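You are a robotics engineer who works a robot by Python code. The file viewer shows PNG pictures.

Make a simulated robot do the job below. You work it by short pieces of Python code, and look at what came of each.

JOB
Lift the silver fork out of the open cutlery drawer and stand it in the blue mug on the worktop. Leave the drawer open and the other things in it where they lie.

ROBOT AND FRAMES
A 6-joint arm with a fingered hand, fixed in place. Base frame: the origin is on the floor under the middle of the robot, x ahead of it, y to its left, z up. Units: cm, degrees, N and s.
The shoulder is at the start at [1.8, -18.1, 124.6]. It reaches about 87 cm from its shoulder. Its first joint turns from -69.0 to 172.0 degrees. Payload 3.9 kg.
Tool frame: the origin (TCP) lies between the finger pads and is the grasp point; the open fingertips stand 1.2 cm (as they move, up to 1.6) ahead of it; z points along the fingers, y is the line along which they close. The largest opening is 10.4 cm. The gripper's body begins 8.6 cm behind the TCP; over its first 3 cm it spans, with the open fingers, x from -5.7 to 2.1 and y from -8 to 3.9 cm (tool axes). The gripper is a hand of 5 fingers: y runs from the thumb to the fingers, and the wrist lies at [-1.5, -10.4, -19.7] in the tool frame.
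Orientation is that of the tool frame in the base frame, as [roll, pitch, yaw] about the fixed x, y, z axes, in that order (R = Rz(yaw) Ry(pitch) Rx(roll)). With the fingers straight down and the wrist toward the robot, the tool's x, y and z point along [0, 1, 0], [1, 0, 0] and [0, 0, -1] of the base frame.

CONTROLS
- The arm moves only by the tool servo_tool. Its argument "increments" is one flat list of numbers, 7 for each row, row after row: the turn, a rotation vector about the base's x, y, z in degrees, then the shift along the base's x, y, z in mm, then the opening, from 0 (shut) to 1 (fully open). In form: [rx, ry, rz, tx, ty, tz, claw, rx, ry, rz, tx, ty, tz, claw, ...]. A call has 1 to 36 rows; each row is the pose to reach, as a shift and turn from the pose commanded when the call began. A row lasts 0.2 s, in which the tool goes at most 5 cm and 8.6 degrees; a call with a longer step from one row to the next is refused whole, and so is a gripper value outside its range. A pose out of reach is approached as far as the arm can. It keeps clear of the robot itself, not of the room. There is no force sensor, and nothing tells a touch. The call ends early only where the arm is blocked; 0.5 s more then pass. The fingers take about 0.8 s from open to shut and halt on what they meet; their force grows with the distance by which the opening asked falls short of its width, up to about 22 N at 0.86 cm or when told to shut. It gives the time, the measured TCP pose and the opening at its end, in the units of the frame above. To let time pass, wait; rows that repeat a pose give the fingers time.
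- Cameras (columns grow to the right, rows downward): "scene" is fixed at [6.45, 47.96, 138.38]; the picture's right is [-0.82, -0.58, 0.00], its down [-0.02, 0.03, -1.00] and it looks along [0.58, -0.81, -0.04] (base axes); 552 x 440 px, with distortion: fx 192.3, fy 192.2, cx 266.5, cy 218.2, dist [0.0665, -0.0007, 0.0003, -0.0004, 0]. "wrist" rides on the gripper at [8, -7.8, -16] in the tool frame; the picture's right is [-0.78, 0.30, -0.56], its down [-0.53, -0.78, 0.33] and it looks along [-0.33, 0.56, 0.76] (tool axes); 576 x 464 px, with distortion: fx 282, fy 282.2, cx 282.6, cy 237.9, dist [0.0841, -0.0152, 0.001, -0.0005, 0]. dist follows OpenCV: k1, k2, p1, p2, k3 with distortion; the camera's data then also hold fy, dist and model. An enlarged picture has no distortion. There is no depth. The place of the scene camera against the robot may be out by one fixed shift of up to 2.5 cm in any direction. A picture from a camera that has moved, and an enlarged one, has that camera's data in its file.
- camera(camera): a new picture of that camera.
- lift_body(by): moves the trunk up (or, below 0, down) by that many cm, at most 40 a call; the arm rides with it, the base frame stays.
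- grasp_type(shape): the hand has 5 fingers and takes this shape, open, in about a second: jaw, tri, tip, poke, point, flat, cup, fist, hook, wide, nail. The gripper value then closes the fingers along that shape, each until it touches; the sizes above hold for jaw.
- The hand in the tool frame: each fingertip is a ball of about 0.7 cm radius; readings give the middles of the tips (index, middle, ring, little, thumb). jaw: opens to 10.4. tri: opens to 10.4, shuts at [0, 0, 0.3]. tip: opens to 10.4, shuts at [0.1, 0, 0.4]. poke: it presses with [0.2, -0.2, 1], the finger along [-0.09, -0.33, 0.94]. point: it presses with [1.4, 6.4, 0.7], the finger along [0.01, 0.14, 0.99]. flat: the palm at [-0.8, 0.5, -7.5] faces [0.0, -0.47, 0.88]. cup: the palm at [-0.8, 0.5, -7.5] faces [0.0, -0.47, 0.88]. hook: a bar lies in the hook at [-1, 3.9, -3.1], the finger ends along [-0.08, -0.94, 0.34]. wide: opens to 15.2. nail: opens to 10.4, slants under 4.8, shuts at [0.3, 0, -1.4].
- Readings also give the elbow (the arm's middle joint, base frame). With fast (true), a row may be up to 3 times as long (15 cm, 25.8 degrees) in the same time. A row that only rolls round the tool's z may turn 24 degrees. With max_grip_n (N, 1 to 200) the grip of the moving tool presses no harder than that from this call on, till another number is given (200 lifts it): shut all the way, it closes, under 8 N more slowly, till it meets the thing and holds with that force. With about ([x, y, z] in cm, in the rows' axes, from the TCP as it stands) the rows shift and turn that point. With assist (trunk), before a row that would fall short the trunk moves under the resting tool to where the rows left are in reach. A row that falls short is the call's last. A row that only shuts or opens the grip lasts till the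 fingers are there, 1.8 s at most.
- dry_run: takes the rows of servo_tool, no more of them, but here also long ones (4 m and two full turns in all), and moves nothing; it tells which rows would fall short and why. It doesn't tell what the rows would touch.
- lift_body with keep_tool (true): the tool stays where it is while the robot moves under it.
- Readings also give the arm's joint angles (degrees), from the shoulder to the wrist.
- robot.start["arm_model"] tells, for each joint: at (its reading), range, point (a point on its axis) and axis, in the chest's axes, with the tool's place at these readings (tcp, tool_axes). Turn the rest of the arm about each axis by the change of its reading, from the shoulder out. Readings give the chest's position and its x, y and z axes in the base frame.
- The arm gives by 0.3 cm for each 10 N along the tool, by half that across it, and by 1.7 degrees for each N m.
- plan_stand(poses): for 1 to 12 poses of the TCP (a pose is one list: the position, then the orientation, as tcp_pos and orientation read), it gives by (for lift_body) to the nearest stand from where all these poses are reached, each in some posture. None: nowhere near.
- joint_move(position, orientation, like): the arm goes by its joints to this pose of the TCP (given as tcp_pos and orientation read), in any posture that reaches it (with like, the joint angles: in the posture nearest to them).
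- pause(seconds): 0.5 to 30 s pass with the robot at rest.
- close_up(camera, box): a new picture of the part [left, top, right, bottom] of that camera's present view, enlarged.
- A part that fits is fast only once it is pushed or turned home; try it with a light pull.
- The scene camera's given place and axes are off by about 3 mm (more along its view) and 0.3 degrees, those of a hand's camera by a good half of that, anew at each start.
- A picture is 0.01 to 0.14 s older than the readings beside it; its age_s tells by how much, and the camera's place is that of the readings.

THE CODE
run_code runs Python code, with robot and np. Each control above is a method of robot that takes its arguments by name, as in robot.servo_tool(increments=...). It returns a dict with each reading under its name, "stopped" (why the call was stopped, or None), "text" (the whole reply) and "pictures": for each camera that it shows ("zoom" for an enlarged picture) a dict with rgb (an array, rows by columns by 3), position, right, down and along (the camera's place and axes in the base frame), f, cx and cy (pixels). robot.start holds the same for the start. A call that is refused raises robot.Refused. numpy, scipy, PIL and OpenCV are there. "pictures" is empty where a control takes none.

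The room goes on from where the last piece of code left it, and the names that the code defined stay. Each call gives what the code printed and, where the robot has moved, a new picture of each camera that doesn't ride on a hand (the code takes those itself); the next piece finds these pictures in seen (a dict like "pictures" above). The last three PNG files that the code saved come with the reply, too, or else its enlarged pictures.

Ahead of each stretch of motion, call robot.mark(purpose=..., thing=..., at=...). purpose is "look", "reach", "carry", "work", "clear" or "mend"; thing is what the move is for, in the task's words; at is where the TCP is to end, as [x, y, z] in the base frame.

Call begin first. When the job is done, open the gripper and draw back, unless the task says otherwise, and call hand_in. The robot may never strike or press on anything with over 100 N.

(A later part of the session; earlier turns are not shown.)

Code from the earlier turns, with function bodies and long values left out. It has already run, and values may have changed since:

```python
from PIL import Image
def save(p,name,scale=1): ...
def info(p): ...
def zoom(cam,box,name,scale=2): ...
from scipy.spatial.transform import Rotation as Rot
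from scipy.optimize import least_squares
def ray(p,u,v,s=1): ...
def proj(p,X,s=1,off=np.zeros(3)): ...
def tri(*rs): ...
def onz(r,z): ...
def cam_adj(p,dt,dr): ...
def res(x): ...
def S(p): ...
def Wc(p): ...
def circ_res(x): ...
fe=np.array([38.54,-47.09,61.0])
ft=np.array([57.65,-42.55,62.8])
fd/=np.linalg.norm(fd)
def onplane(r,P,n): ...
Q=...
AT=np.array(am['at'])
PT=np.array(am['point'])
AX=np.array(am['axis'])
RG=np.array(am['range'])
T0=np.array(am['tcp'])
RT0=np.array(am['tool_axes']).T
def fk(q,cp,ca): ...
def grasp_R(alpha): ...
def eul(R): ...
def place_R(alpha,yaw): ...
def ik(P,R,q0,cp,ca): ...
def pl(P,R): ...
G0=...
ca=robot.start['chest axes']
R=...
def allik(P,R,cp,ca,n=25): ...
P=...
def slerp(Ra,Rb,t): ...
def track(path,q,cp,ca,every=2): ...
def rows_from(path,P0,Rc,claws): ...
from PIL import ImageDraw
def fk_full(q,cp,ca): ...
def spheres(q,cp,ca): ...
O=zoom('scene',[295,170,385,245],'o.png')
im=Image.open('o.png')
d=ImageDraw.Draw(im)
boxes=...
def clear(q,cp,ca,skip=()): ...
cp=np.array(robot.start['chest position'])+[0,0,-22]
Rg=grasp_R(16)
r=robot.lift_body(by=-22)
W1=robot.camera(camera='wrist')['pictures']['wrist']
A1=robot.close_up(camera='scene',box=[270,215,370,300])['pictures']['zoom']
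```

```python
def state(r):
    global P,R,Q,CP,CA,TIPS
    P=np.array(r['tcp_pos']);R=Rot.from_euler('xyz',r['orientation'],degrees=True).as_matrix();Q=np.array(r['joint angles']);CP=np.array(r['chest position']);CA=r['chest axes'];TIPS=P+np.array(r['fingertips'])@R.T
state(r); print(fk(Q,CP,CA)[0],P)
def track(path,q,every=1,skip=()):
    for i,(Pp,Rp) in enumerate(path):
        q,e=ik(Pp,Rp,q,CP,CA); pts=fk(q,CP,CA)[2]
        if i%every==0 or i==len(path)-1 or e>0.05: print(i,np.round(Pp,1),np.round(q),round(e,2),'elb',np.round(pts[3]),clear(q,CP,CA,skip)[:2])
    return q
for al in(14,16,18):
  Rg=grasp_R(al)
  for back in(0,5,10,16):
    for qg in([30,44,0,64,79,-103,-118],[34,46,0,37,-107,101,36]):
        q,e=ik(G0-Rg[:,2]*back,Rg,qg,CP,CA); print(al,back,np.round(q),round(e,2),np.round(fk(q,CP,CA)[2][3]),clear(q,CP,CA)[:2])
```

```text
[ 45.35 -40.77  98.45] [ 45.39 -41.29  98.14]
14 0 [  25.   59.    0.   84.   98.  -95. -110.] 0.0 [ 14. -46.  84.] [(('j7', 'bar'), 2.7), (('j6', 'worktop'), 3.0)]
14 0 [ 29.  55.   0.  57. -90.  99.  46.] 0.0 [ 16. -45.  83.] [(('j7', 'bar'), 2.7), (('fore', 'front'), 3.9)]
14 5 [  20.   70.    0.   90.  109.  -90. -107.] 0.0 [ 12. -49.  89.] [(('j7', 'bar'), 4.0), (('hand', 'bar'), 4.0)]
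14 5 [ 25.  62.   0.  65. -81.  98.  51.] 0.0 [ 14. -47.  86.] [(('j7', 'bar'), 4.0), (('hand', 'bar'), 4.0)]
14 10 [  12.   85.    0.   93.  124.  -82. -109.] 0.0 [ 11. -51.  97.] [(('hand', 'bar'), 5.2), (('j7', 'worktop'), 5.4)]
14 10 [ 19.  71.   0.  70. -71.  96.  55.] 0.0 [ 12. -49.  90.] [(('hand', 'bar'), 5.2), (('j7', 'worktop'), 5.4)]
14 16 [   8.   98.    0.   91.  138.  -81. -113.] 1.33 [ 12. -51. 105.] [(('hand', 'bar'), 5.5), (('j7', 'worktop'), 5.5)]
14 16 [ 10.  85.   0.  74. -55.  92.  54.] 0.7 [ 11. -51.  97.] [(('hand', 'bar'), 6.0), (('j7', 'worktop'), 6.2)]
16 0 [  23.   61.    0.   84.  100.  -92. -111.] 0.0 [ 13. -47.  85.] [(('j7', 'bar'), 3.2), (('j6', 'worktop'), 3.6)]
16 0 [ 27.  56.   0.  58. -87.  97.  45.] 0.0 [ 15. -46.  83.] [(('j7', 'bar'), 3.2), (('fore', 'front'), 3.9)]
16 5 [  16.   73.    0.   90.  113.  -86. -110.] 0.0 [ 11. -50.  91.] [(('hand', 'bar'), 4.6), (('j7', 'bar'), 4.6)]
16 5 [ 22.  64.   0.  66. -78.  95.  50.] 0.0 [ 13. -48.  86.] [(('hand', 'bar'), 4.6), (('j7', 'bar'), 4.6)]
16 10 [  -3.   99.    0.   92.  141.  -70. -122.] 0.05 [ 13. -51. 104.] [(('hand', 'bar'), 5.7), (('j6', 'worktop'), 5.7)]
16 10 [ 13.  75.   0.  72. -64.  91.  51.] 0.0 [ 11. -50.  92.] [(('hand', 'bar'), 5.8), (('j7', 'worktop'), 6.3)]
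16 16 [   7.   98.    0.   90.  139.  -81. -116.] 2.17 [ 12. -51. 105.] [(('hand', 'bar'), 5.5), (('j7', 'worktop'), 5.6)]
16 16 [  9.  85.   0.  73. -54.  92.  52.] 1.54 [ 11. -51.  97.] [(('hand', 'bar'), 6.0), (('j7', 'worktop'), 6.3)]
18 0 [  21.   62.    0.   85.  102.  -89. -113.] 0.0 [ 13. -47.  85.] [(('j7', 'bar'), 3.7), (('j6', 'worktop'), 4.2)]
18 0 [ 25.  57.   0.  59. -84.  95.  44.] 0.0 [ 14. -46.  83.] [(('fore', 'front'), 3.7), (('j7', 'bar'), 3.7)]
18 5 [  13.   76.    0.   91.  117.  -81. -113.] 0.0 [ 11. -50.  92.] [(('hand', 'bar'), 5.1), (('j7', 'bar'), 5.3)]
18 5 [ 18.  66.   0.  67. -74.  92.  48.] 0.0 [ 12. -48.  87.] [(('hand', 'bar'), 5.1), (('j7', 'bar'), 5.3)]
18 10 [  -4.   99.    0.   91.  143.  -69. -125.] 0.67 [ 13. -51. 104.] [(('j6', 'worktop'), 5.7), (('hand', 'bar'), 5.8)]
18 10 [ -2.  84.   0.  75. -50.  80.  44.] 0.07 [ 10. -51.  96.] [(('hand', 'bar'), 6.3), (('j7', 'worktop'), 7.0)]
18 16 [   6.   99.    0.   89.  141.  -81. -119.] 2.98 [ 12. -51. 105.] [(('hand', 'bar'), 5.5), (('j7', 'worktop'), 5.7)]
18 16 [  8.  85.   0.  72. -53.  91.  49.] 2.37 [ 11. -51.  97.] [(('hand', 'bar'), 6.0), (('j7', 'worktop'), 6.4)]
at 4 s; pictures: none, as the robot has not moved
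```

```python
from math import comb
def bez(C,t):
    n=len(C)-1; return sum(comb(n,i)*(1-t)**(n-i)*t**i*np.array(C[i],float) for i in range(n+1))
def ease(t): return 0.5-0.5*np.cos(np.pi*t)
def steps(path,P,R):
    ps=[(P,R)]+list(path)
    return max(np.linalg.norm(b[0]-a[0]) for a,b in zip(ps,ps[1:])),max(np.degrees(Rot.from_matrix(b[1]@a[1].T).magnitude()) for a,b in zip(ps,ps[1:]))
Rg=grasp_R(15)
Pre=G0-Rg[:,2]*5
n=20
ts=[0.6*ease(t)+0.4*t for t in np.linspace(0,1,n+1)[1:]]
path=[(bez([P,[39.5,-35,93],[39.5,-37,76],Pre],t),slerp(R,Rg,t)) for t in ts]
print(steps(path,P,R))
q=track(path,Q,2)
claws=[1-0.65*min(1,t*1.4) for t in ts]
rows=rows_from(path,P,R,claws)
print(robot.dry_run(increments=rows)['text'])
```

```text
(np.float64(2.5171681886239923), np.float64(7.020274423966978))
0 [ 45.  -40.9  97.8] [ 49.  90.   0. 123.  91. -89.  31.] 0.69 elb [ 11. -51. 102.] [(('hand', 'worktop'), 6.5), (('hand', 'wmug'), 8.1)]
1 [ 44.5 -40.3  97.2] [ 49.  91.   0. 123.  93. -88.  28.] 1.31 elb [ 11. -51. 102.] [(('hand', 'worktop'), 6.3), (('hand', 'wmug'), 7.9)]
2 [ 43.9 -39.8  96.4] [ 48.  91.   0. 124.  94. -86.  25.] 2.05 elb [ 11. -51. 103.] [(('hand', 'worktop'), 5.9), (('hand', 'wmug'), 7.8)]
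3 [ 43.3 -39.2  95.4] [ 46.  92.   0. 124.  96. -84.  21.] 2.9 elb [ 10. -51. 103.] [(('hand', 'worktop'), 5.2), (('hand', 'wmug'), 7.7)]
4 [ 42.7 -38.6  94.1] [ 45.  93.   0. 125.  98. -82.  17.] 3.82 elb [ 10. -51. 103.] [(('hand', 'worktop'), 4.4), (('hand', 'wmug'), 7.7)]
5 [ 42.1 -38.1  92.6] [ 42.  93.   0. 125. 100. -79.  10.] 4.77 elb [ 10. -51. 103.] [(('hand', 'worktop'), 3.3), (('hand', 'wmug'), 7.8)]
6 [ 41.6 -37.8  90.7] [ 39.  94.   0. 124. 102. -75.   3.] 5.68 elb [ 10. -51. 104.] [(('hand', 'worktop'), 2.2), (('hand', 'cab'), 7.0)]
7 [ 41.2 -37.6  88.6] [ 34.  95.   0. 123. 105. -71.  -6.] 6.45 elb [ 10. -51. 104.] [(('hand', 'worktop'), -0.0), (('hand', 'cab'), 4.9)]
8 [ 40.9 -37.7  86.4] [ 29.  96.   0. 121. 109. -67. -17.] 6.99 elb [ 11. -51. 104.] [(('hand', 'worktop'), -1.2), (('hand', 'cab'), 2.8)]
9 [ 40.7 -37.9  84. ] [ 23.  97.   0. 118. 114. -63. -30.] 7.2 elb [ 11. -51. 105.] [(('hand', 'worktop'), -1.5), (('hand', 'cab'), 1.9)]
10 [ 40.7 -38.3  81.5] [ 17.  98.   0. 114. 120. -60. -45.] 7.0 elb [ 11. -51. 105.] [(('hand', 'worktop'), -1.2), (('hand', 'cab'), 2.2)]
11 [ 40.8 -39.   79.1] [ 11. 100.   0. 110. 127. -58. -60.] 6.39 elb [ 12. -51. 106.] [(('hand', 'worktop'), 0.3), (('hand', 'bar'), 1.5)]
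12 [ 41.  -39.7  76.7] [  6. 100.   0. 106. 133. -57. -74.] 5.43 elb [ 12. -51. 106.] [(('hand', 'bar'), 0.8), (('hand', 'worktop'), 1.9)]
13 [ 41.3 -40.7  74.6] [  1. 101.   0. 103. 137. -57. -87.] 4.23 elb [ 13. -51. 105.] [(('hand', 'bar'), 1.3), (('hand', 'worktop'), 3.7)]
14 [ 41.6 -41.6  72.6] [ -2. 101.   0. 100. 140. -58. -97.] 2.9 elb [ 13. -51. 105.] [(('hand', 'bar'), 2.4), (('j7', 'worktop'), 4.9)]
15 [ 42.  -42.6  70.9] [  -5.  100.    0.   98.  141.  -58. -106.] 1.56 elb [ 13. -51. 105.] [(('hand', 'bar'), 3.7), (('j6', 'worktop'), 5.5)]
16 [ 42.4 -43.6  69.4] [  -7.  100.    0.   97.  142.  -59. -113.] 0.29 elb [ 13. -51. 105.] [(('hand', 'bar'), 4.8), (('j6', 'worktop'), 5.5)]
18 [ 43.1 -45.3  67.3] [  14.   76.    0.   93.  115.  -82. -106.] 0.0 elb [ 11. -50.  92.] [(('hand', 'bar'), 4.6), (('j7', 'bar'), 5.0)]
19 [ 43.4 -45.9  66.6] [  18.   71.    0.   90.  111.  -88. -108.] 0.0 elb [ 12. -49.  90.] [(('hand', 'bar'), 4.3), (('j7', 'bar'), 4.3)]
would fall short: row 1, 2, 3, 4, 5, 6, 7, 8, 9, 10, 11, 12, 13, 14, 15, 16, 17, 18, 19, 20 (row 1: the arm can't take that pose from this posture; short by 0.6 cm and 2.0 degrees; another posture of the arm reaches the last pose; with assist the robot looks for a place from which the rows are in reach)
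fingertips at the last pose, as now bent (base frame): [[41.3, -40.3, 66.2], [43.0, -39.8, 66.5], [44.5, -46.2, 72.7], [45.5, -46.1, 73.7], [44.9, -51.6, 66.6]]
at 4 s; pictures: scene
```

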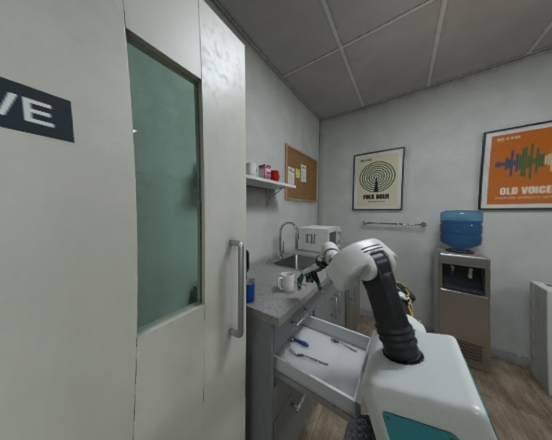

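```python
IDX=[0,1,3,4,5,6]
def spheres(q,cp,ca,op=6.0,fork=None):
    Pp,Rp,p,a=fk_full(q,cp,ca); W6=p[4]+a[4]*((p[5]-p[4])@a[4]); o=[]
    o.append(('elbow',p[3],5.5)); o.append(('elbow',p[4]+a[4]*((p[3]-p[4])@a[4]),5.5))
    for t in (0,.33,.66): o.append(('fore',p[4]+(W6-p[4])*t,4.0))
    o.append(('j6',W6,5.0))
    for d in(-1,2,5.5): o.append(('j7',p[5]+a[6]*d,4.4))
    o.append(('cam',Pp+Rp@[8.3,-8.5,-17],2.6))
    for c,r in[([-1.5,-3,-10.5],4.2),([-1.5,0,-8],4.0),([0.5,3,-6],2),([-3.6,2.5,-4],2),([0.5,-3.5,-6],2),([0,op+.3,-2.5],1.8),([0,op,.3],1.8),([0,-op,.3],1)]: o.append(('hand',Pp+Rp@c,r))
    if fork is not None:
        for c in fork: o.append(('fork',Pp+Rp@c,1.0))
    return o
BL=np.array([b[0] for b in boxes.values()],float);BH=np.array([b[1] for b in boxes.values()],float);BN=list(boxes)
def cdist(q,op=6.0,fork=None):
    sp=spheres(q,CP,CA,op,fork); c=np.array([s[1] for s in sp]); r=np.array([s[2] for s in sp])
    dd=np.maximum(BL[None]-c[:,None],c[:,None]-BH[None])
    return np.linalg.norm(np.maximum(dd,0),axis=2)+np.minimum(dd.max(2),0)-r[:,None],sp
def clear(q,op=6.0,fork=None):
    d,sp=cdist(q,op,fork); i,j=np.unravel_index(d.argmin(),d.shape); return sp[i][0],BN[j],round(float(d[i,j]),1)
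qpre,e=ik(Pre,Rg,[18,71,0,90,111,-88,-108],CP,CA); print(qpre,e)
for t in np.linspace(0,1,9):
    q=Q+(qpre-Q)*t; print(np.round(fk(q,CP,CA)[0],1),clear(q))
def opt(q0,q1,nc=3,N=15,margin=3.5,opf=lambda t:6.0,fork=None,q2max=lambda t:78,init=None,extra=None):
    def build(v):
        Cs=[q0]
        for k in range(nc):
            c=np.zeros(7);c[IDX]=v[k*6:k*6+6];Cs.append(c)
        return Cs+[q1]
    lin=np.concatenate([(q0+(q1-q0)*(k+1)/(nc+1))[IDX] for k in range(nc)])
    def f(v):
        Cs=build(v); r=[(v-lin)*0.02]; Ps=[];Rs=[]
        for t in np.linspace(0,1,N):
            q=bez(Cs,t); Pp,Rp,_=fk(q,CP,CA); Ps.append(Pp);Rs.append(Rp)
            d,_=cdist(q,opf(t),fork); r.append(np.maximum(margin-d.min(1),0)*1.5)
            r.append([max(0,q[1]-q2max(t))*0.3]); r.append(np.maximum(0,np.maximum(RG[IDX,0]+10-q[IDX],q[IDX]-RG[IDX,1]+10))*0.5)
            if extra: r.append(extra(t,q,Pp,Rp))
        r.append(np.diff(Ps,axis=0).ravel()*0.5); r.append(np.diff(Ps,2,axis=0).ravel()*1.0)
        r.append(np.concatenate([np.degrees(Rot.from_matrix(b@a.T).as_rotvec())*0.12 for a,b in zip(Rs,Rs[1:])]))
        return np.concatenate(r)
    s=least_squares(f,lin if init is None else init,diff_step=1e-3,max_nfev=25); return build(s.x)
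import time; t0=time.time()
opf=lambda t:6-3.4*min(1,t*2)
Cs=opt(Q,qpre,opf=opf,q2max=lambda t:89-14*min(1,t*3)); print(time.time()-t0)
for t in np.linspace(0,1,11):
    q=bez(Cs,t); Pp,Rp,_=fk(q,CP,CA); print(np.round(Pp,1),np.round(eul(Rp)),np.round(q),clear(q,opf(t)))
```

```text
[  18.22   71.38    0.     90.1   110.69  -87.89 -108.29] 4.281842968089722e-11
[ 45.3 -40.8  98.4] ('hand', 'worktop', 5.2)
[ 45.6 -42.   94.8] ('hand', 'worktop', 1.1)
[ 45.9 -43.1  91.1] ('hand', 'worktop', -1.0)
[ 46.  -44.1  87.2] ('hand', 'worktop', -1.0)
[ 46.  -45.   83.2] ('hand', 'worktop', -0.9)
[ 45.8 -45.6  79. ] ('hand', 'worktop', 0.5)
[ 45.3 -45.9  74.8] ('hand', 'bar', 0.4)
[ 44.5 -46.   70.7] ('hand', 'bar', 2.6)
[ 43.4 -45.9  66.6] ('hand', 'bar', 4.3)
4.091415166854858
[ 45.3 -40.8  98.4] [-176.   -0.   90.] [ 51.  89.   0. 123.  90. -92.  33.] ('hand', 'worktop', 5.2)
[ 43.5 -40.   95.8] [-169.   -0.  104.] [ 52.  84.   0. 121.  96. -99.  20.] ('hand', 'worktop', 3.2)
[ 42.2 -39.5  93. ] [-163.   -2.  119.] [  50.   80.    0.  119.  100. -103.    7.] ('hand', 'worktop', 3.9)
[ 41.5 -39.4  89.8] [-161.   -5.  132.] [  47.   78.    0.  118.  103. -105.   -6.] ('hand', 'worktop', 3.3)
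[ 41.1 -39.6  86.5] [-161.   -7.  145.] [  42.   76.    0.  116.  104. -105.  -19.] ('hand', 'worktop', 3.3)
[ 41.  -40.1  83.1] [-163.   -8.  156.] [  37.   76.    0.  114.  105. -104.  -32.] ('hand', 'worktop', 3.4)
[ 41.2 -40.9  79.7] [-166.   -8.  166.] [  32.   75.    0.  111.  106. -101.  -46.] ('hand', 'worktop', 3.6)
[ 41.6 -41.9  76.3] [-170.   -5.  175.] [ 28.  75.   0. 107. 106. -98. -61.] ('j7', 'worktop', 3.4)
[ 42.1 -43.3  73.1] [-174.   -0. -178.] [ 24.  74.   0. 102. 107. -94. -76.] ('j7', 'worktop', 3.4)
[ 42.8 -44.7  69.9] [-177.    7. -171.] [ 21.  73.   0.  97. 108. -91. -92.] ('hand', 'bar', 3.7)
[ 43.4 -45.9  66.6] [-180.   15. -167.] [  18.   71.    0.   90.  111.  -88. -108.] ('hand', 'bar', 4.3)
at 4 s; pictures: none, as the robot has not moved
```

```python
N1=zoom('wrist',[150,245,250,385],'n1.png')
def rows_joint(Cs,n,Pend=None,w=0.6):
    # resample the joint curve evenly in tool travel, eased at both ends
    tt=np.linspace(0,1,201); F=[fk(bez(Cs,t),CP,CA)[:2] for t in tt]
    ds=[max(np.linalg.norm(b[0]-a[0])/5,np.degrees(Rot.from_matrix(b[1]@a[1].T).magnitude())/8.6) for a,b in zip(F,F[1:])]
    s=np.r_[0,np.cumsum(ds)]; s/=s[-1]
    dP=P-F[0][0]; dR=Rot.from_matrix(R@F[0][1].T).as_rotvec(); out=[];T=[]
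    for u in np.linspace(0,1,n+1)[1:]:
        t=np.interp(w*ease(u)+(1-w)*u,s,tt); Pp,Rp,_=fk(bez(Cs,t),CP,CA)
        out.append((Pp+dP*(1-t),Rot.from_rotvec(dR*(1-t)).as_matrix()@Rp)); T.append(t)
    return out,T
path,T=rows_joint(Cs,20)
print(steps(path,P,R))
claws=[1-0.66*min(1,(i+1)/7) for i in range(len(T))]
rows=rows_from(path,P,R,claws)
print(robot.dry_run(increments=rows)['text'])
```

```text
n1.png {'position': array([ 38.73, -33.28, 114.88]), 'right': array([ 0.33, -0.78,  0.53]), 'down': array([-0.8 , -0.53, -0.28]), 'along': array([ 0.5 , -0.33, -0.8 ]), 'f': 950.2, 'cx': 560.9, 'cy': -23.4, 'age_s': 0.032} (461, 576, 3)
(np.float64(2.6675354952543846), np.float64(8.016526800797116))
would fall short: row 18, 19, 20 (row 18: joint 4 at its end (1 is at the shoulder); short by 1.6 cm and 5.0 degrees; another posture of the arm reaches the last pose; with assist the robot looks for a place from which the rows are in reach)
fingertips at the last pose, as now bent (base frame): [[41.3, -40.3, 66.2], [43.0, -39.8, 66.5], [44.5, -46.2, 72.7], [45.5, -46.1, 73.7], [44.9, -51.6, 66.6]]
at 4 s; pictures: scene, n1.png
```

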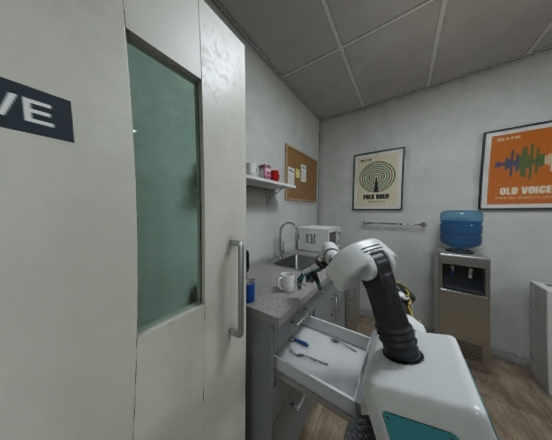

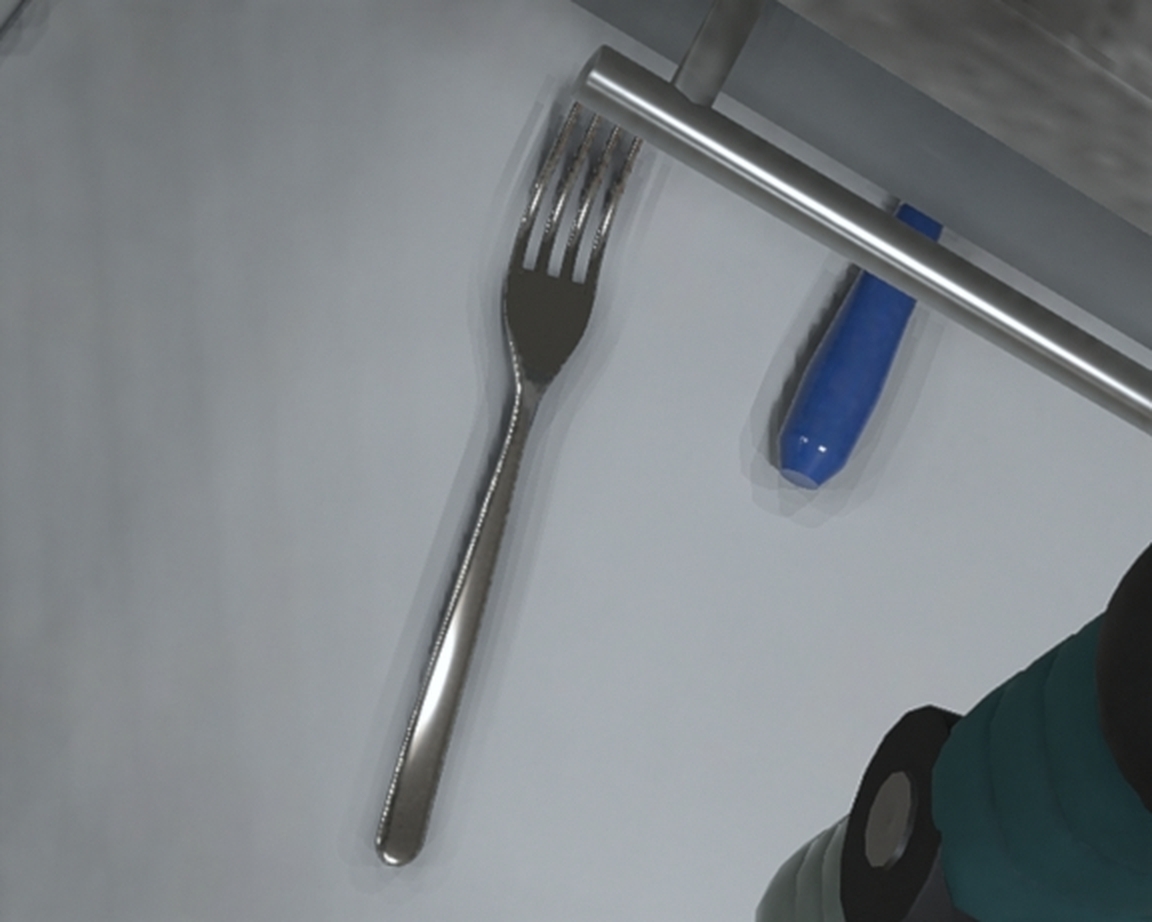

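```python
res_=[]
for x_ in(36,38,40):
  for y_ in(-37,-40,-43):
    for z_ in(72,76):
      for al in(0,8):
        for roll in(0,12):
          for dyaw in(0,-20):
            Rr=Rot.from_euler('z',dyaw,degrees=True).as_matrix()@Rot.from_rotvec(-fd*np.radians(roll)).as_matrix()@grasp_R(al)
            q,e=ik(np.array([x_,y_,z_]),Rr,qpre,CP,CA)
            if e>0.05 or q[1]>78 or q[5]<-107: continue
            c=min(clear(Q+(q-Q)*t)[2] for t in np.linspace(0,1,11))
            res_.append((c,x_,y_,z_,al,roll,dyaw,np.round(q)))
for v in sorted(res_,key=lambda v:-v[0])[:14]: print(v)
```

```text
(0.4, 40, -37, 76, 0, 0, 0, array([ 25.,  76.,   0., 111., 117., -96., -76.]))
(0.3, 40, -37, 76, 0, 12, 0, array([ 24.,  77.,   0., 120., 106., -96., -69.]))
(-0.1, 40, -40, 72, 0, 0, 0, array([ 21.,  74.,   0., 105., 113., -97., -84.]))
(-0.1, 40, -43, 72, 0, 0, 0, array([  22.,   74.,    0.,   99.,  113., -100.,  -88.]))
(-0.2, 40, -37, 72, 0, 0, 0, array([ 22.,  72.,   0., 110., 111., -96., -79.]))
(-0.2, 40, -40, 72, 0, 12, 0, array([ 18.,  77.,   0., 115., 104., -91., -77.]))
(-0.3, 40, -37, 72, 0, 12, 0, array([ 20.,  72.,   0., 119., 100., -95., -71.]))
at 4 s; pictures: none, as the robot has not moved
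```

```python
variants={}
for q2m,rate in[(72,4),(66,4)]:
    Cv=opt(Q,qpre,nc=4,opf=opf,q2max=lambda t:89-(89-q2m)*min(1,t*rate) if t<0.7 else q2m+(73-q2m)*(t-.7)/.3)
    variants[q2m]=Cv
    for t in np.linspace(0,1,9):
        q=bez(Cv,t); Pp,Rp,_=fk(q,CP,CA); print(np.round(Pp,1),np.round(eul(Rp)),np.round(q),clear(q,opf(t)))
    for n,w_ in[(23,0.6),(22,0.2)]:
        path,T=rows_joint(Cv,n,w=w_); print(steps(path,P,R))
        try: print(robot.dry_run(increments=rows_from(path,P,R,0.4))['text'].split('\n')[0])
        except robot.Refused as e: print(e)
```

```text
[ 45.3 -40.8  98.4] [-176.   -0.   90.] [ 51.  89.   0. 123.  90. -92.  33.] ('hand', 'worktop', 5.2)
[ 43.3 -38.4  95.2] [-168.    0.  110.] [  53.   80.    0.  123.   96. -102.   17.] ('hand', 'worktop', 3.1)
[ 42.  -36.8  91.2] [-163.   -1.  129.] [  50.   75.    0.  123.  100. -106.    2.] ('hand', 'worktop', 3.8)
[ 41.4 -36.4  87. ] [-161.   -3.  145.] [  45.   73.    0.  123.  102. -106.  -13.] ('hand', 'worktop', 3.2)
[ 41.3 -37.2  82.7] [-162.   -5.  158.] [  38.   72.    0.  120.  102. -104.  -29.] ('hand', 'worktop', 3.6)
[ 41.6 -38.8  78.5] [-165.   -5.  170.] [  31.   72.    0.  116.  101. -101.  -47.] ('hand', 'worktop', 3.7)
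[ 42.1 -41.   74.4] [-169.   -2. -180.] [ 26.  73.   0. 110. 102. -96. -66.] ('j7', 'worktop', 3.3)
[ 42.8 -43.4  70.4] [-174.    5. -172.] [ 21.  73.   0. 101. 105. -92. -86.] ('hand', 'bar', 3.6)
[ 43.4 -45.9  66.6] [-180.   15. -167.] [  18.   71.    0.   90.  111.  -88. -108.] ('hand', 'bar', 4.3)
(np.float64(2.581186668066013), np.float64(6.951718282143461))
every row is in reach
(np.float64(2.324851734607046), np.float64(6.030101988094941))
every row is in reach
[ 45.3 -40.8  98.4] [-176.   -0.   90.] [ 51.  89.   0. 123.  90. -92.  33.] ('hand', 'worktop', 5.2)
[ 43.5 -36.5  95.2] [-170.    3.  113.] [  55.   77.    0.  127.   93. -103.   18.] ('hand', 'worktop', 3.0)
[ 42.4 -33.5  91. ] [-165.    4.  133.] [  51.   71.    0.  130.   96. -106.    4.] ('hand', 'worktop', 3.9)
[ 41.9 -32.4  86.5] [-163.    2.  150.] [  45.   68.    0.  131.   96. -106.  -11.] ('hand', 'worktop', 3.1)
[ 41.8 -33.1  82. ] [-162.    1.  162.] [  38.   66.    0.  129.   95. -104.  -26.] ('hand', 'worktop', 3.7)
[ 42.1 -35.3  77.6] [-163.   -0.  173.] [  32.   67.    0.  124.   95. -102.  -44.] ('hand', 'worktop', 3.9)
[ 42.4 -38.5  73.5] [-166.    0. -177.] [ 26.  68.   0. 116.  96. -98. -63.] ('j7', 'worktop', 3.4)
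[ 42.9 -42.1  69.9] [-172.    5. -169.] [ 21.  70.   0. 105. 101. -93. -84.] ('j7', 'worktop', 3.4)
[ 43.4 -45.9  66.6] [-180.   15. -167.] [  18.   71.    0.   90.  111.  -88. -108.] ('hand', 'bar', 4.3)
(np.float64(3.123142059089348), np.float64(6.977995309560465))
every row is in reach
(np.float64(2.846559462384265), np.float64(6.052778716262751))
every row is in reach
at 4 s; pictures: scene
```

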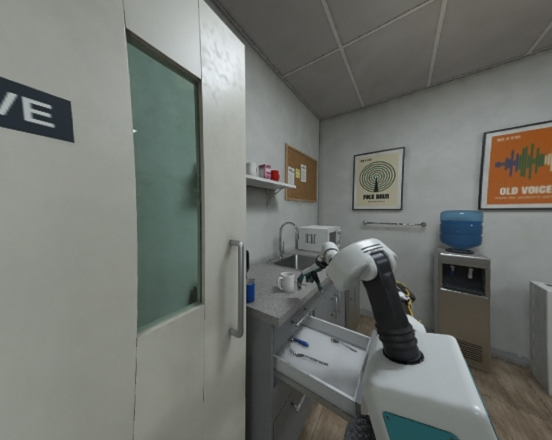

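```python
path,T=rows_joint(variants[72],21,w=0.35)
claws=[1-0.66*min(1,(i+1)/6) for i in range(len(T))]
rows=rows_from(path,P,R,claws)
dr=robot.dry_run(increments=rows)['text']; print(steps(path,P,R),dr)
q=Q.copy(); q[1]=110; q[0]=20; worst=99
for Pp,Rp in path[1:]:
    q,e=ik(Pp,Rp,q,CP,CA)
    if e<0.5: worst=min(worst,clear(q,3)[2])
print('other elbow posture clearance',worst,np.round(q))
if dr.startswith('every') and worst>0.5:
    robot.mark(purpose='reach',thing='silver fork',at=[44.7,-45.6,61.8])
    r=robot.servo_tool(increments=rows); print(r['text']); state(r); CMD=(path[-1][0].copy(),path[-1][1].copy())
    W2=robot.camera(camera='wrist')['pictures']['wrist']; save(W2,'w2.png',2)
    B2=zoom('scene',[270,300,360,380],'b2.png')
```

```text
(np.float64(2.555439495834621), np.float64(6.805140284370652)) would fall short: row 19, 20, 21 (row 19: joint 4 at its end (1 is at the shoulder); short by 0.7 cm and 2.0 degrees; another posture of the arm reaches the last pose; with assist the robot looks for a place from which the rows are in reach)
fingertips at the last pose, as now bent (base frame): [[41.3, -40.3, 66.2], [43.0, -39.8, 66.5], [44.5, -46.2, 72.7], [45.5, -46.1, 73.7], [44.9, -51.6, 66.6]]
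other elbow posture clearance 3.0 [  18.   71.    0.   90.  111.  -88. -108.]
at 4 s; pictures: scene
```

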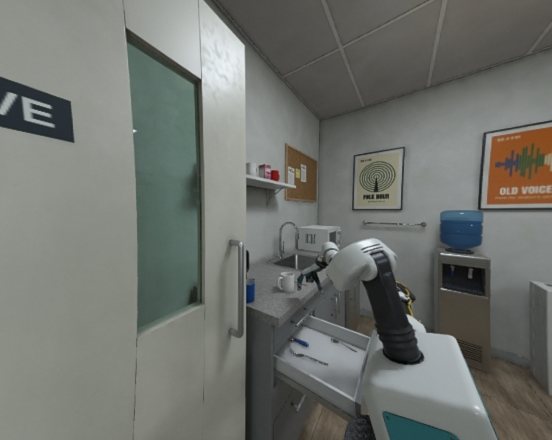

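```python
def fo(v,zt):
    q1=np.zeros(7);q1[IDX]=v; r=[]
    for t in np.linspace(0.1,1,10):
        d,_=cdist(Q+(q1-Q)*t,6.0); r.append(np.maximum(3.5-d.min(1),0)*2)
    Pp,Rp,_=fk(q1,CP,CA)
    r.append([max(0,q1[1]-75)*0.4,max(0,-106-q1[5])*0.5,(Pp[2]-zt)*0.5]); r.append((q1-qpre)*0.03); r.append((Pp-Pre)[:2]*0.1)
    return np.concatenate(r)
cands={}
for zt in(92,88,82,76):
    s=least_squares(fo,bez(variants[72],0.3)[IDX],args=(zt,),diff_step=1e-3); q1=np.zeros(7);q1[IDX]=s.x; cands[zt]=q1
    Pp,Rp,_=fk(q1,CP,CA)
    print(zt,np.round(q1),Pp,eul(Rp),[clear(Q+(q1-Q)*t)[2] for t in np.linspace(0,1,9)])
    print('    then',[clear(q1+(qpre-q1)*t,6-3.4*min(1,t*3))[2] for t in np.linspace(0,1,9)])
```

```text
92 [  60.   76.    0.   69.  123. -106.  -84.] [ 47.76 -51.97  93.57] [160.01  21.46 167.19] [5.2, 4.6, 4.0, 3.7, 3.4, 3.4, 3.5, 3.6, 3.5]
    then [3.5, 1.3, -0.1, -0.7, 0.3, 0.6, 1.0, 2.9, 4.3]
88 [  50.   76.    0.  131.  122. -107. -103.] [ 40.52 -30.    89.61] [-153.64   20.12 -111.76] [5.2, 3.4, 3.0, 4.1, 6.1, 6.9, 7.4, 6.1, 5.6]
    then [5.6, 5.0, 4.8, 5.2, 3.4, 2.8, 2.8, 3.2, 4.3]
82 [  42.   76.    0.  150.  123. -107. -105.] [ 32.77 -24.96  83.94] [-154.99   11.28  -93.66] [5.2, 2.9, 3.5, 6.1, 7.4, 10.0, 10.6, 10.7, 8.2]
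    then [8.2, 10.4, 9.9, 8.2, 5.6, 3.8, 3.2, 3.5, 4.3]
76 [  31.   77.    0.  157.  122. -107. -110.] [ 27.07 -23.66  79.32] [-162.66    9.54  -84.61] [5.2, 2.3, 4.0, 6.1, 9.0, 10.4, 8.0, 4.9, 3.5]
    then [3.5, 4.3, 6.6, 5.5, 4.2, 3.5, 3.6, 3.9, 4.3]
at 4 s; pictures: none, as the robot has not moved
```

```python
for Pm,em in[([42,-36.8,91.2],[-163,-1,129]),([41.5,-36,94],[-162,0,130]),([41,-36,93],[-160,-2,140]),([41,-35,92],[-160,-2,150]),([40.5,-34,92],[-160,-2,150])]:
    Rm=Rot.from_euler('xyz',em,degrees=True).as_matrix()
    q1,e=ik(np.array(Pm),Rm,bez(variants[72],0.3),CP,CA)
    print(Pm,em,np.round(q1),round(e,2),[clear(Q+(q1-Q)*t)[2] for t in np.linspace(0,1,9)])
```

```text
[42, -36.8, 91.2] [-163, -1, 129] [  50.   76.    0.  124.  100. -105.    2.] 0.0 [5.2, 3.9, 2.9, 2.0, 1.6, 1.7, 2.2, 2.4, 2.8]
[41.5, -36, 94] [-162, 0, 130] [  58.   70.    0.  124.  101. -115.    6.] 0.37 [5.2, 4.2, 3.5, 3.0, 2.8, 2.9, 3.2, 3.8, 4.5]
[41, -36, 93] [-160, -2, 140] [  57.   71.    0.  123.  105. -115.   -3.] 0.84 [5.2, 4.0, 3.1, 2.7, 2.7, 3.2, 4.0, 4.7, 5.5]
[41, -35, 92] [-160, -2, 150] [  55.   69.    0.  124.  106. -115.  -10.] 1.11 [5.2, 3.8, 2.8, 2.4, 2.7, 3.5, 4.3, 5.2, 5.4]
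[40.5, -34, 92] [-160, -2, 150] [  56.   69.    0.  126.  107. -115.   -8.] 1.03 [5.2, 3.8, 2.8, 2.5, 2.9, 3.7, 4.6, 5.6, 5.8]
at 4 s; pictures: none, as the robot has not moved
```

```python
Pm=np.array([41.3,-35.2,94.0]); em=[-165.0,0.0,130.0]
q1,e=ik(Pm,Rot.from_euler('xyz',em,degrees=True).as_matrix(),bez(variants[72],0.3),CP,CA)
cl=[clear(Q+(q1-Q)*t)[2] for t in np.linspace(0,1,9)]; print(np.round(q1),e,cl)
if e<0.05 and q1[5]>-111 and q1[1]<80 and min(cl)>2.3:
    robot.mark(purpose='reach',thing='silver fork',at=[44.7,-45.6,61.8])
    r=robot.joint_move(position=[float(v) for v in Pm],orientation=em,like=[float(v) for v in q1]); print(r['text']); state(r)
    Cv=opt(Q,qpre,nc=3,opf=lambda t:6-3.4*min(1,t*3),q2max=lambda t:max(73,Q[1]-20*t))
    for t in np.linspace(0,1,9):
        q=bez(Cv,t); Pp,Rp,_=fk(q,CP,CA); print(np.round(Pp,1),np.round(eul(Rp)),np.round(q),clear(q,6-3.4*min(1,t*3)))
    path,T=rows_joint(Cv,15,w=0.4); claws=[1-0.66*min(1,(i+1)/4) for i in range(len(T))]
    rows=rows_from(path,P,R,claws); print(steps(path,P,R),robot.dry_run(increments=rows)['text'])
```

```text
[  56.   74.    0.  126.  103. -109.    6.] 3.4419071939296904e-14 [5.2, 4.3, 3.6, 3.1, 2.9, 3.0, 3.3, 3.8, 4.5]
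t: 6.2
tcp_pos: [41.23, -35.28, 93.86]
orientation: [-165.2, 0.0, 129.8]
grip_width: 10.21
shape: tri
fingertips: [[0.96, 5.87, 0.28], [-0.95, 5.91, 0.39], [-2.55, -0.71, -5.58], [-3.72, -0.83, -6.16], [0.07, -6.01, 0.1]]
joint angles: [57.0, 72.7, 0.0, 126.2, 102.1, -109.6, 7.0]
elbow: [17.0, -49.57, 95.03]
trunk travel left (down, up): [-13.0, 32.7]
chest position: [4.56, -0.37, 101.57]
chest axes: [[0.9605, 0.001, -0.2782], [0.0, 1.0, 0.0037], [0.2782, -0.0036, 0.9605]]
[ 41.3 -34.8  94.3] [-165.    0.  130.] [  57.   73.    0.  126.  102. -110.    7.] ('hand', 'worktop', 4.5)
[ 41.5 -34.9  90.4] [-164.   -2.  142.] [  49.   74.    0.  125.  104. -105.   -7.] ('hand', 'worktop', 3.9)
[ 41.4 -35.8  86.7] [-164.   -4.  152.] [  43.   74.    0.  122.  105. -104.  -20.] ('hand', 'worktop', 3.4)
[ 41.4 -37.   83.3] [-164.   -5.  162.] [  38.   73.    0.  119.  105. -103.  -34.] ('hand', 'worktop', 3.7)
[ 41.5 -38.5  79.9] [-167.   -5.  171.] [  33.   73.    0.  115.  104. -102.  -47.] ('hand', 'worktop', 3.7)
[ 41.7 -40.1  76.5] [-170.   -3.  179.] [ 28.  73.   0. 111. 105. -99. -61.] ('j7', 'worktop', 3.5)
[ 42.2 -41.9  73.2] [-173.    1. -174.] [ 24.  73.   0. 106. 105. -95. -76.] ('j7', 'worktop', 3.4)
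[ 42.9 -44.   70. ] [-176.    7. -170.] [ 20.  73.   0.  99. 107. -91. -92.] ('hand', 'bar', 3.7)
[ 43.5 -45.9  66.9] [-180.   15. -167.] [  18.   71.    0.   90.  111.  -88. -108.] ('hand', 'bar', 4.2)
(np.float64(2.6909533914501615), np.float64(6.299587533366463)) every row is in reach
fingertips at the last pose, as now bent (base frame): [[41.4, -40.4, 66.5], [43.1, -39.9, 66.9], [44.7, -46.3, 73.0], [45.6, -46.1, 74.0], [45.0, -51.7, 66.9]]
at 6 s; pictures: scene
```

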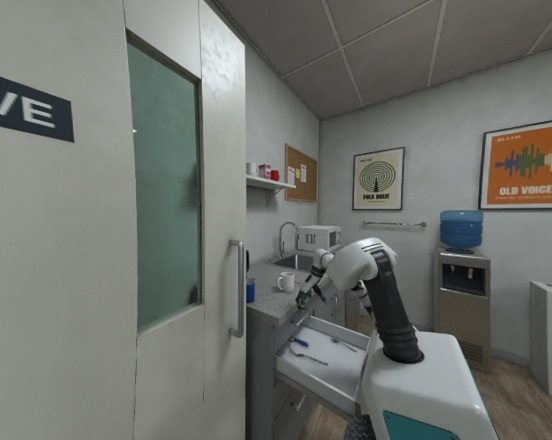

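```python
W15=robot.camera(camera='wrist')['pictures']['wrist']
uv=proj(W15,np.array([fe,ft])); print(uv)
c=uv.mean(0); N15=zoom('wrist',[int(c[0]-70),int(c[1]-65),int(c[0]+70),int(min(464,c[1]+65))],'n15.png')
robot.mark(purpose='reach',thing='silver fork',at=[44.7,-45.6,61.8])
r=robot.servo_tool(increments=rows); print(r['text']); state(r)
W2=robot.camera(camera='wrist')['pictures']['wrist']; save(W2,'w2.png',2)
B2=zoom('scene',[275,305,355,375],'b2.png')
```

```text
[[195.72 356.97]
 [287.22 285.81]]
n15.png {'position': array([ 33.73, -31.41, 111.56]), 'right': array([ 0.83, -0.32,  0.46]), 'down': array([-0.3 , -0.95, -0.12]), 'along': array([ 0.48, -0.04, -0.88]), 'f': 1024.6, 'cx': 436.3, 'cy': -64.7, 'age_s': 0.031} (461, 576, 3)
t: 9.7
tcp_pos: [43.68, -45.96, 67.11]
orientation: [-179.4, 15.1, -166.1]
grip_width: 3.63
shape: tri
fingertips: [[0.9, 2.46, 0.36], [-0.81, 2.54, 0.35], [-2.55, -0.71, -5.58], [-3.63, -0.82, -6.2], [0.02, -2.61, 0.28]]
joint angles: [19.1, 71.1, 0.0, 91.3, 109.8, -88.3, -107.0]
elbow: [11.58, -49.4, 90.15]
joints allow a turn about the tool's z of: [20.0, -30.0]
trunk travel left (down, up): [-13.0, 32.7]
chest position: [4.55, -0.41, 101.58]
chest axes: [[0.9606, 0.0011, -0.2781], [0.0, 1.0, 0.0041], [0.2781, -0.004, 0.9605]]
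b2.png {'position': array([  6.45,  47.96, 138.38]), 'right': array([-0.82, -0.58,  0.  ]), 'down': array([-0.02,  0.03, -1.  ]), 'along': array([ 0.58, -0.81, -0.04]), 'f': 1290.0, 'cx': -41.0, 'cy': -567.7, 'age_s': 0.044} (443, 552, 3)
at 10 s; pictures: scene, n15.png, w2.png, b2.png
```

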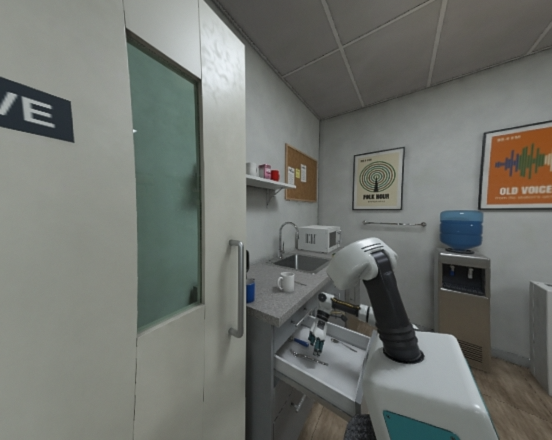

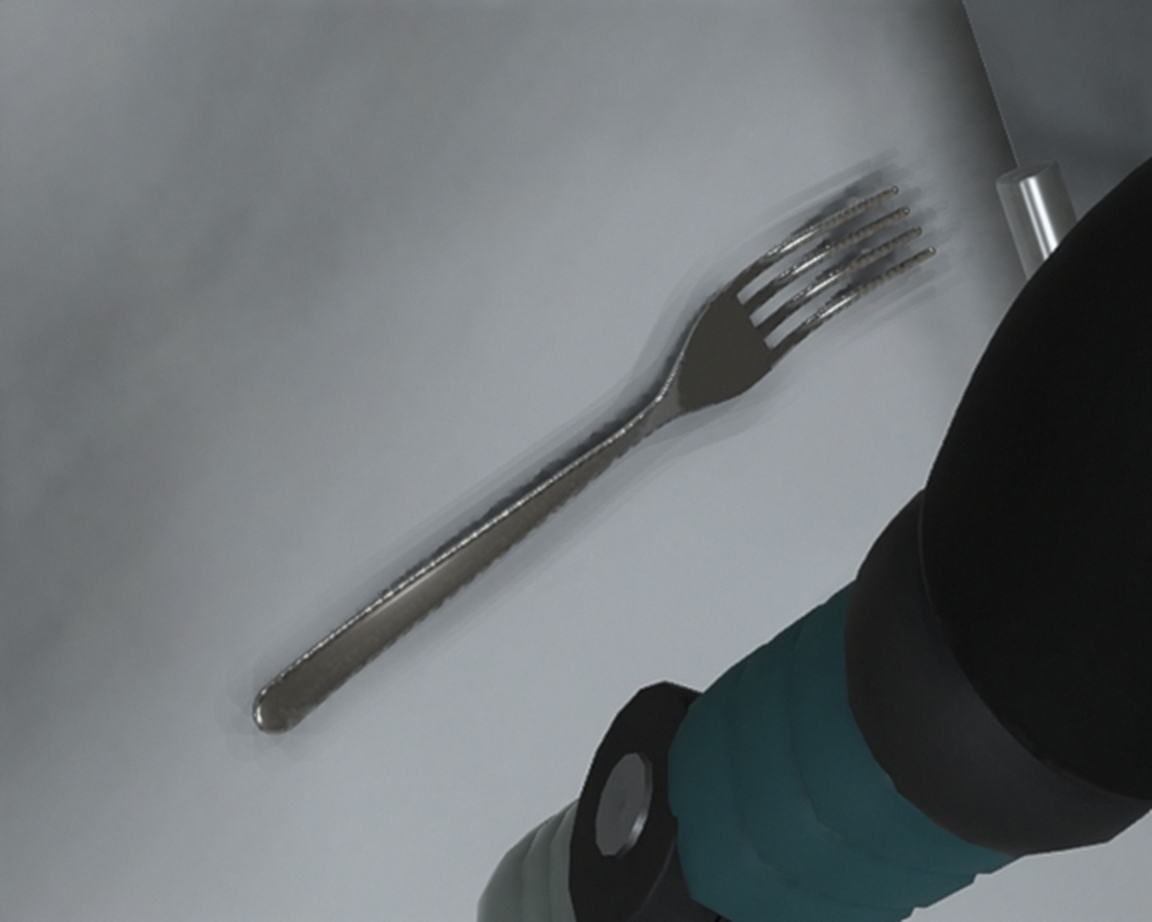

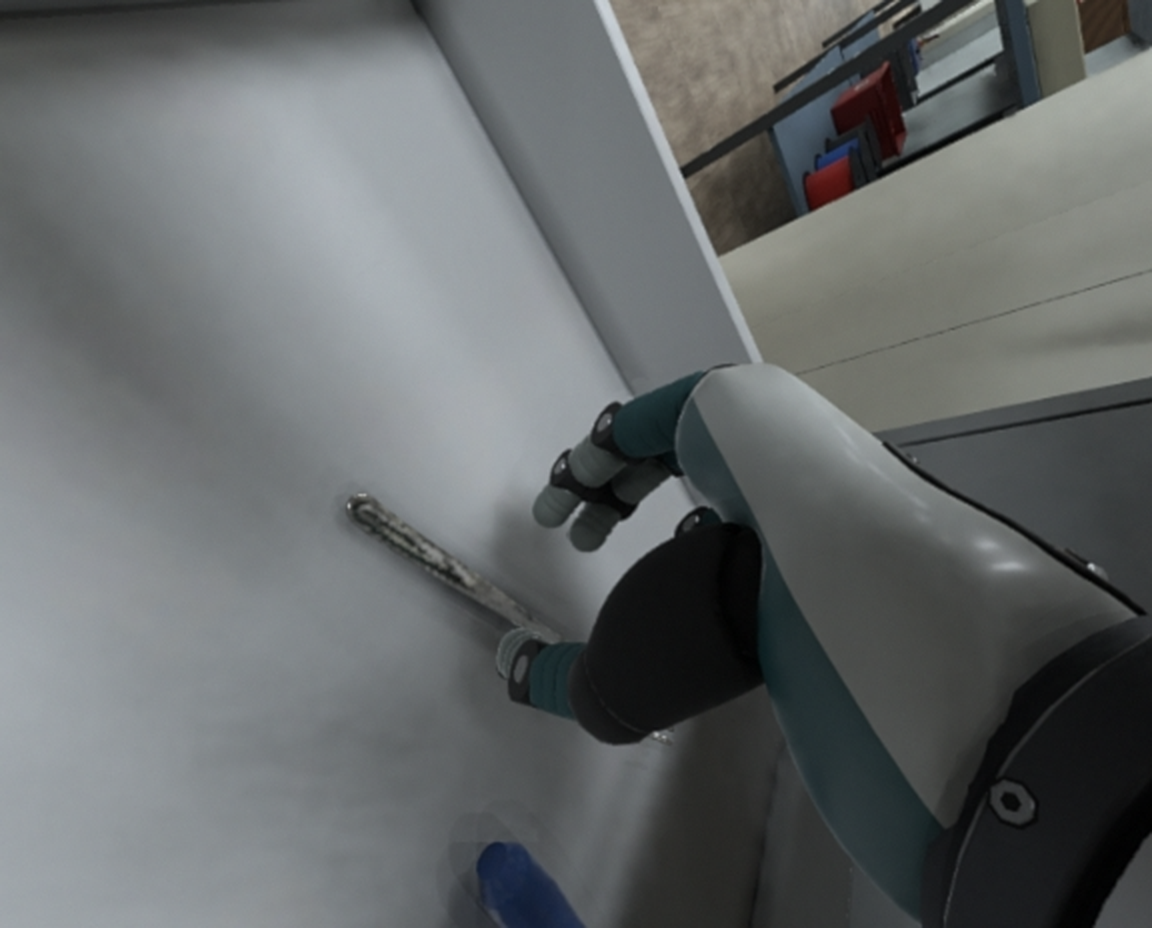

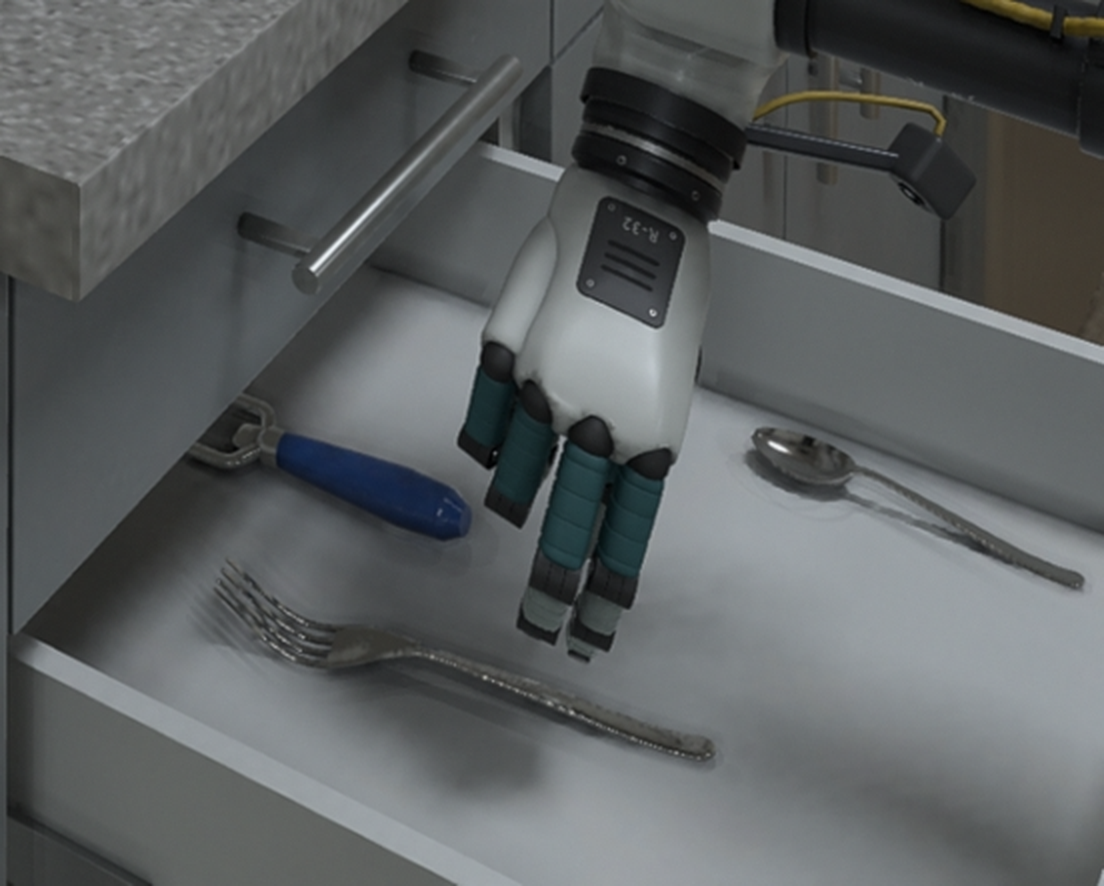

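```python
N2=zoom('wrist',[160,215,320,355],'n2.png')
N2b=zoom('wrist',[215,350,355,464],'n2b.png')
B2b=zoom('scene',[300,335,335,368],'b2b.png')
print(proj(N2,TIPS[[0,1,4]],2), proj(S(B2b),TIPS[[0,1,4]],2), proj(N2,fe,2))
```

```text
n2.png {'position': array([ 34.14, -56.17,  80.77]), 'right': array([0.51, 0.43, 0.74]), 'down': array([ 0.77, -0.61, -0.17]), 'along': array([ 0.38,  0.66, -0.65]), 'f': 941.5, 'cx': 426.9, 'cy': 76.1, 'age_s': 0.027} (461, 576, 3)
n2b.png {'position': array([ 34.14, -56.17,  80.77]), 'right': array([0.51, 0.43, 0.74]), 'down': array([ 0.77, -0.61, -0.17]), 'along': array([ 0.38,  0.66, -0.65]), 'f': 1181.0, 'cx': 277.9, 'cy': -452.0, 'age_s': 0.027} (461, 576, 3)
b2b.png {'position': array([  6.45,  47.96, 138.38]), 'right': array([-0.82, -0.58,  0.  ]), 'down': array([-0.02,  0.03, -1.  ]), 'along': array([ 0.58, -0.81, -0.04]), 'f': 2758.5, 'cx': -432.5, 'cy': -1625.4, 'age_s': 0.044} (443, 552, 3)
[[768.45 261.3 ]
 [891.44 333.48]
 [676.88 736.41]] [[569.95 513.79]
 [475.8  468.02]
 [559.03 302.18]] [[ 81.93 268.6 ]]
at 10 s; pictures: n2.png, n2b.png, b2b.png
```

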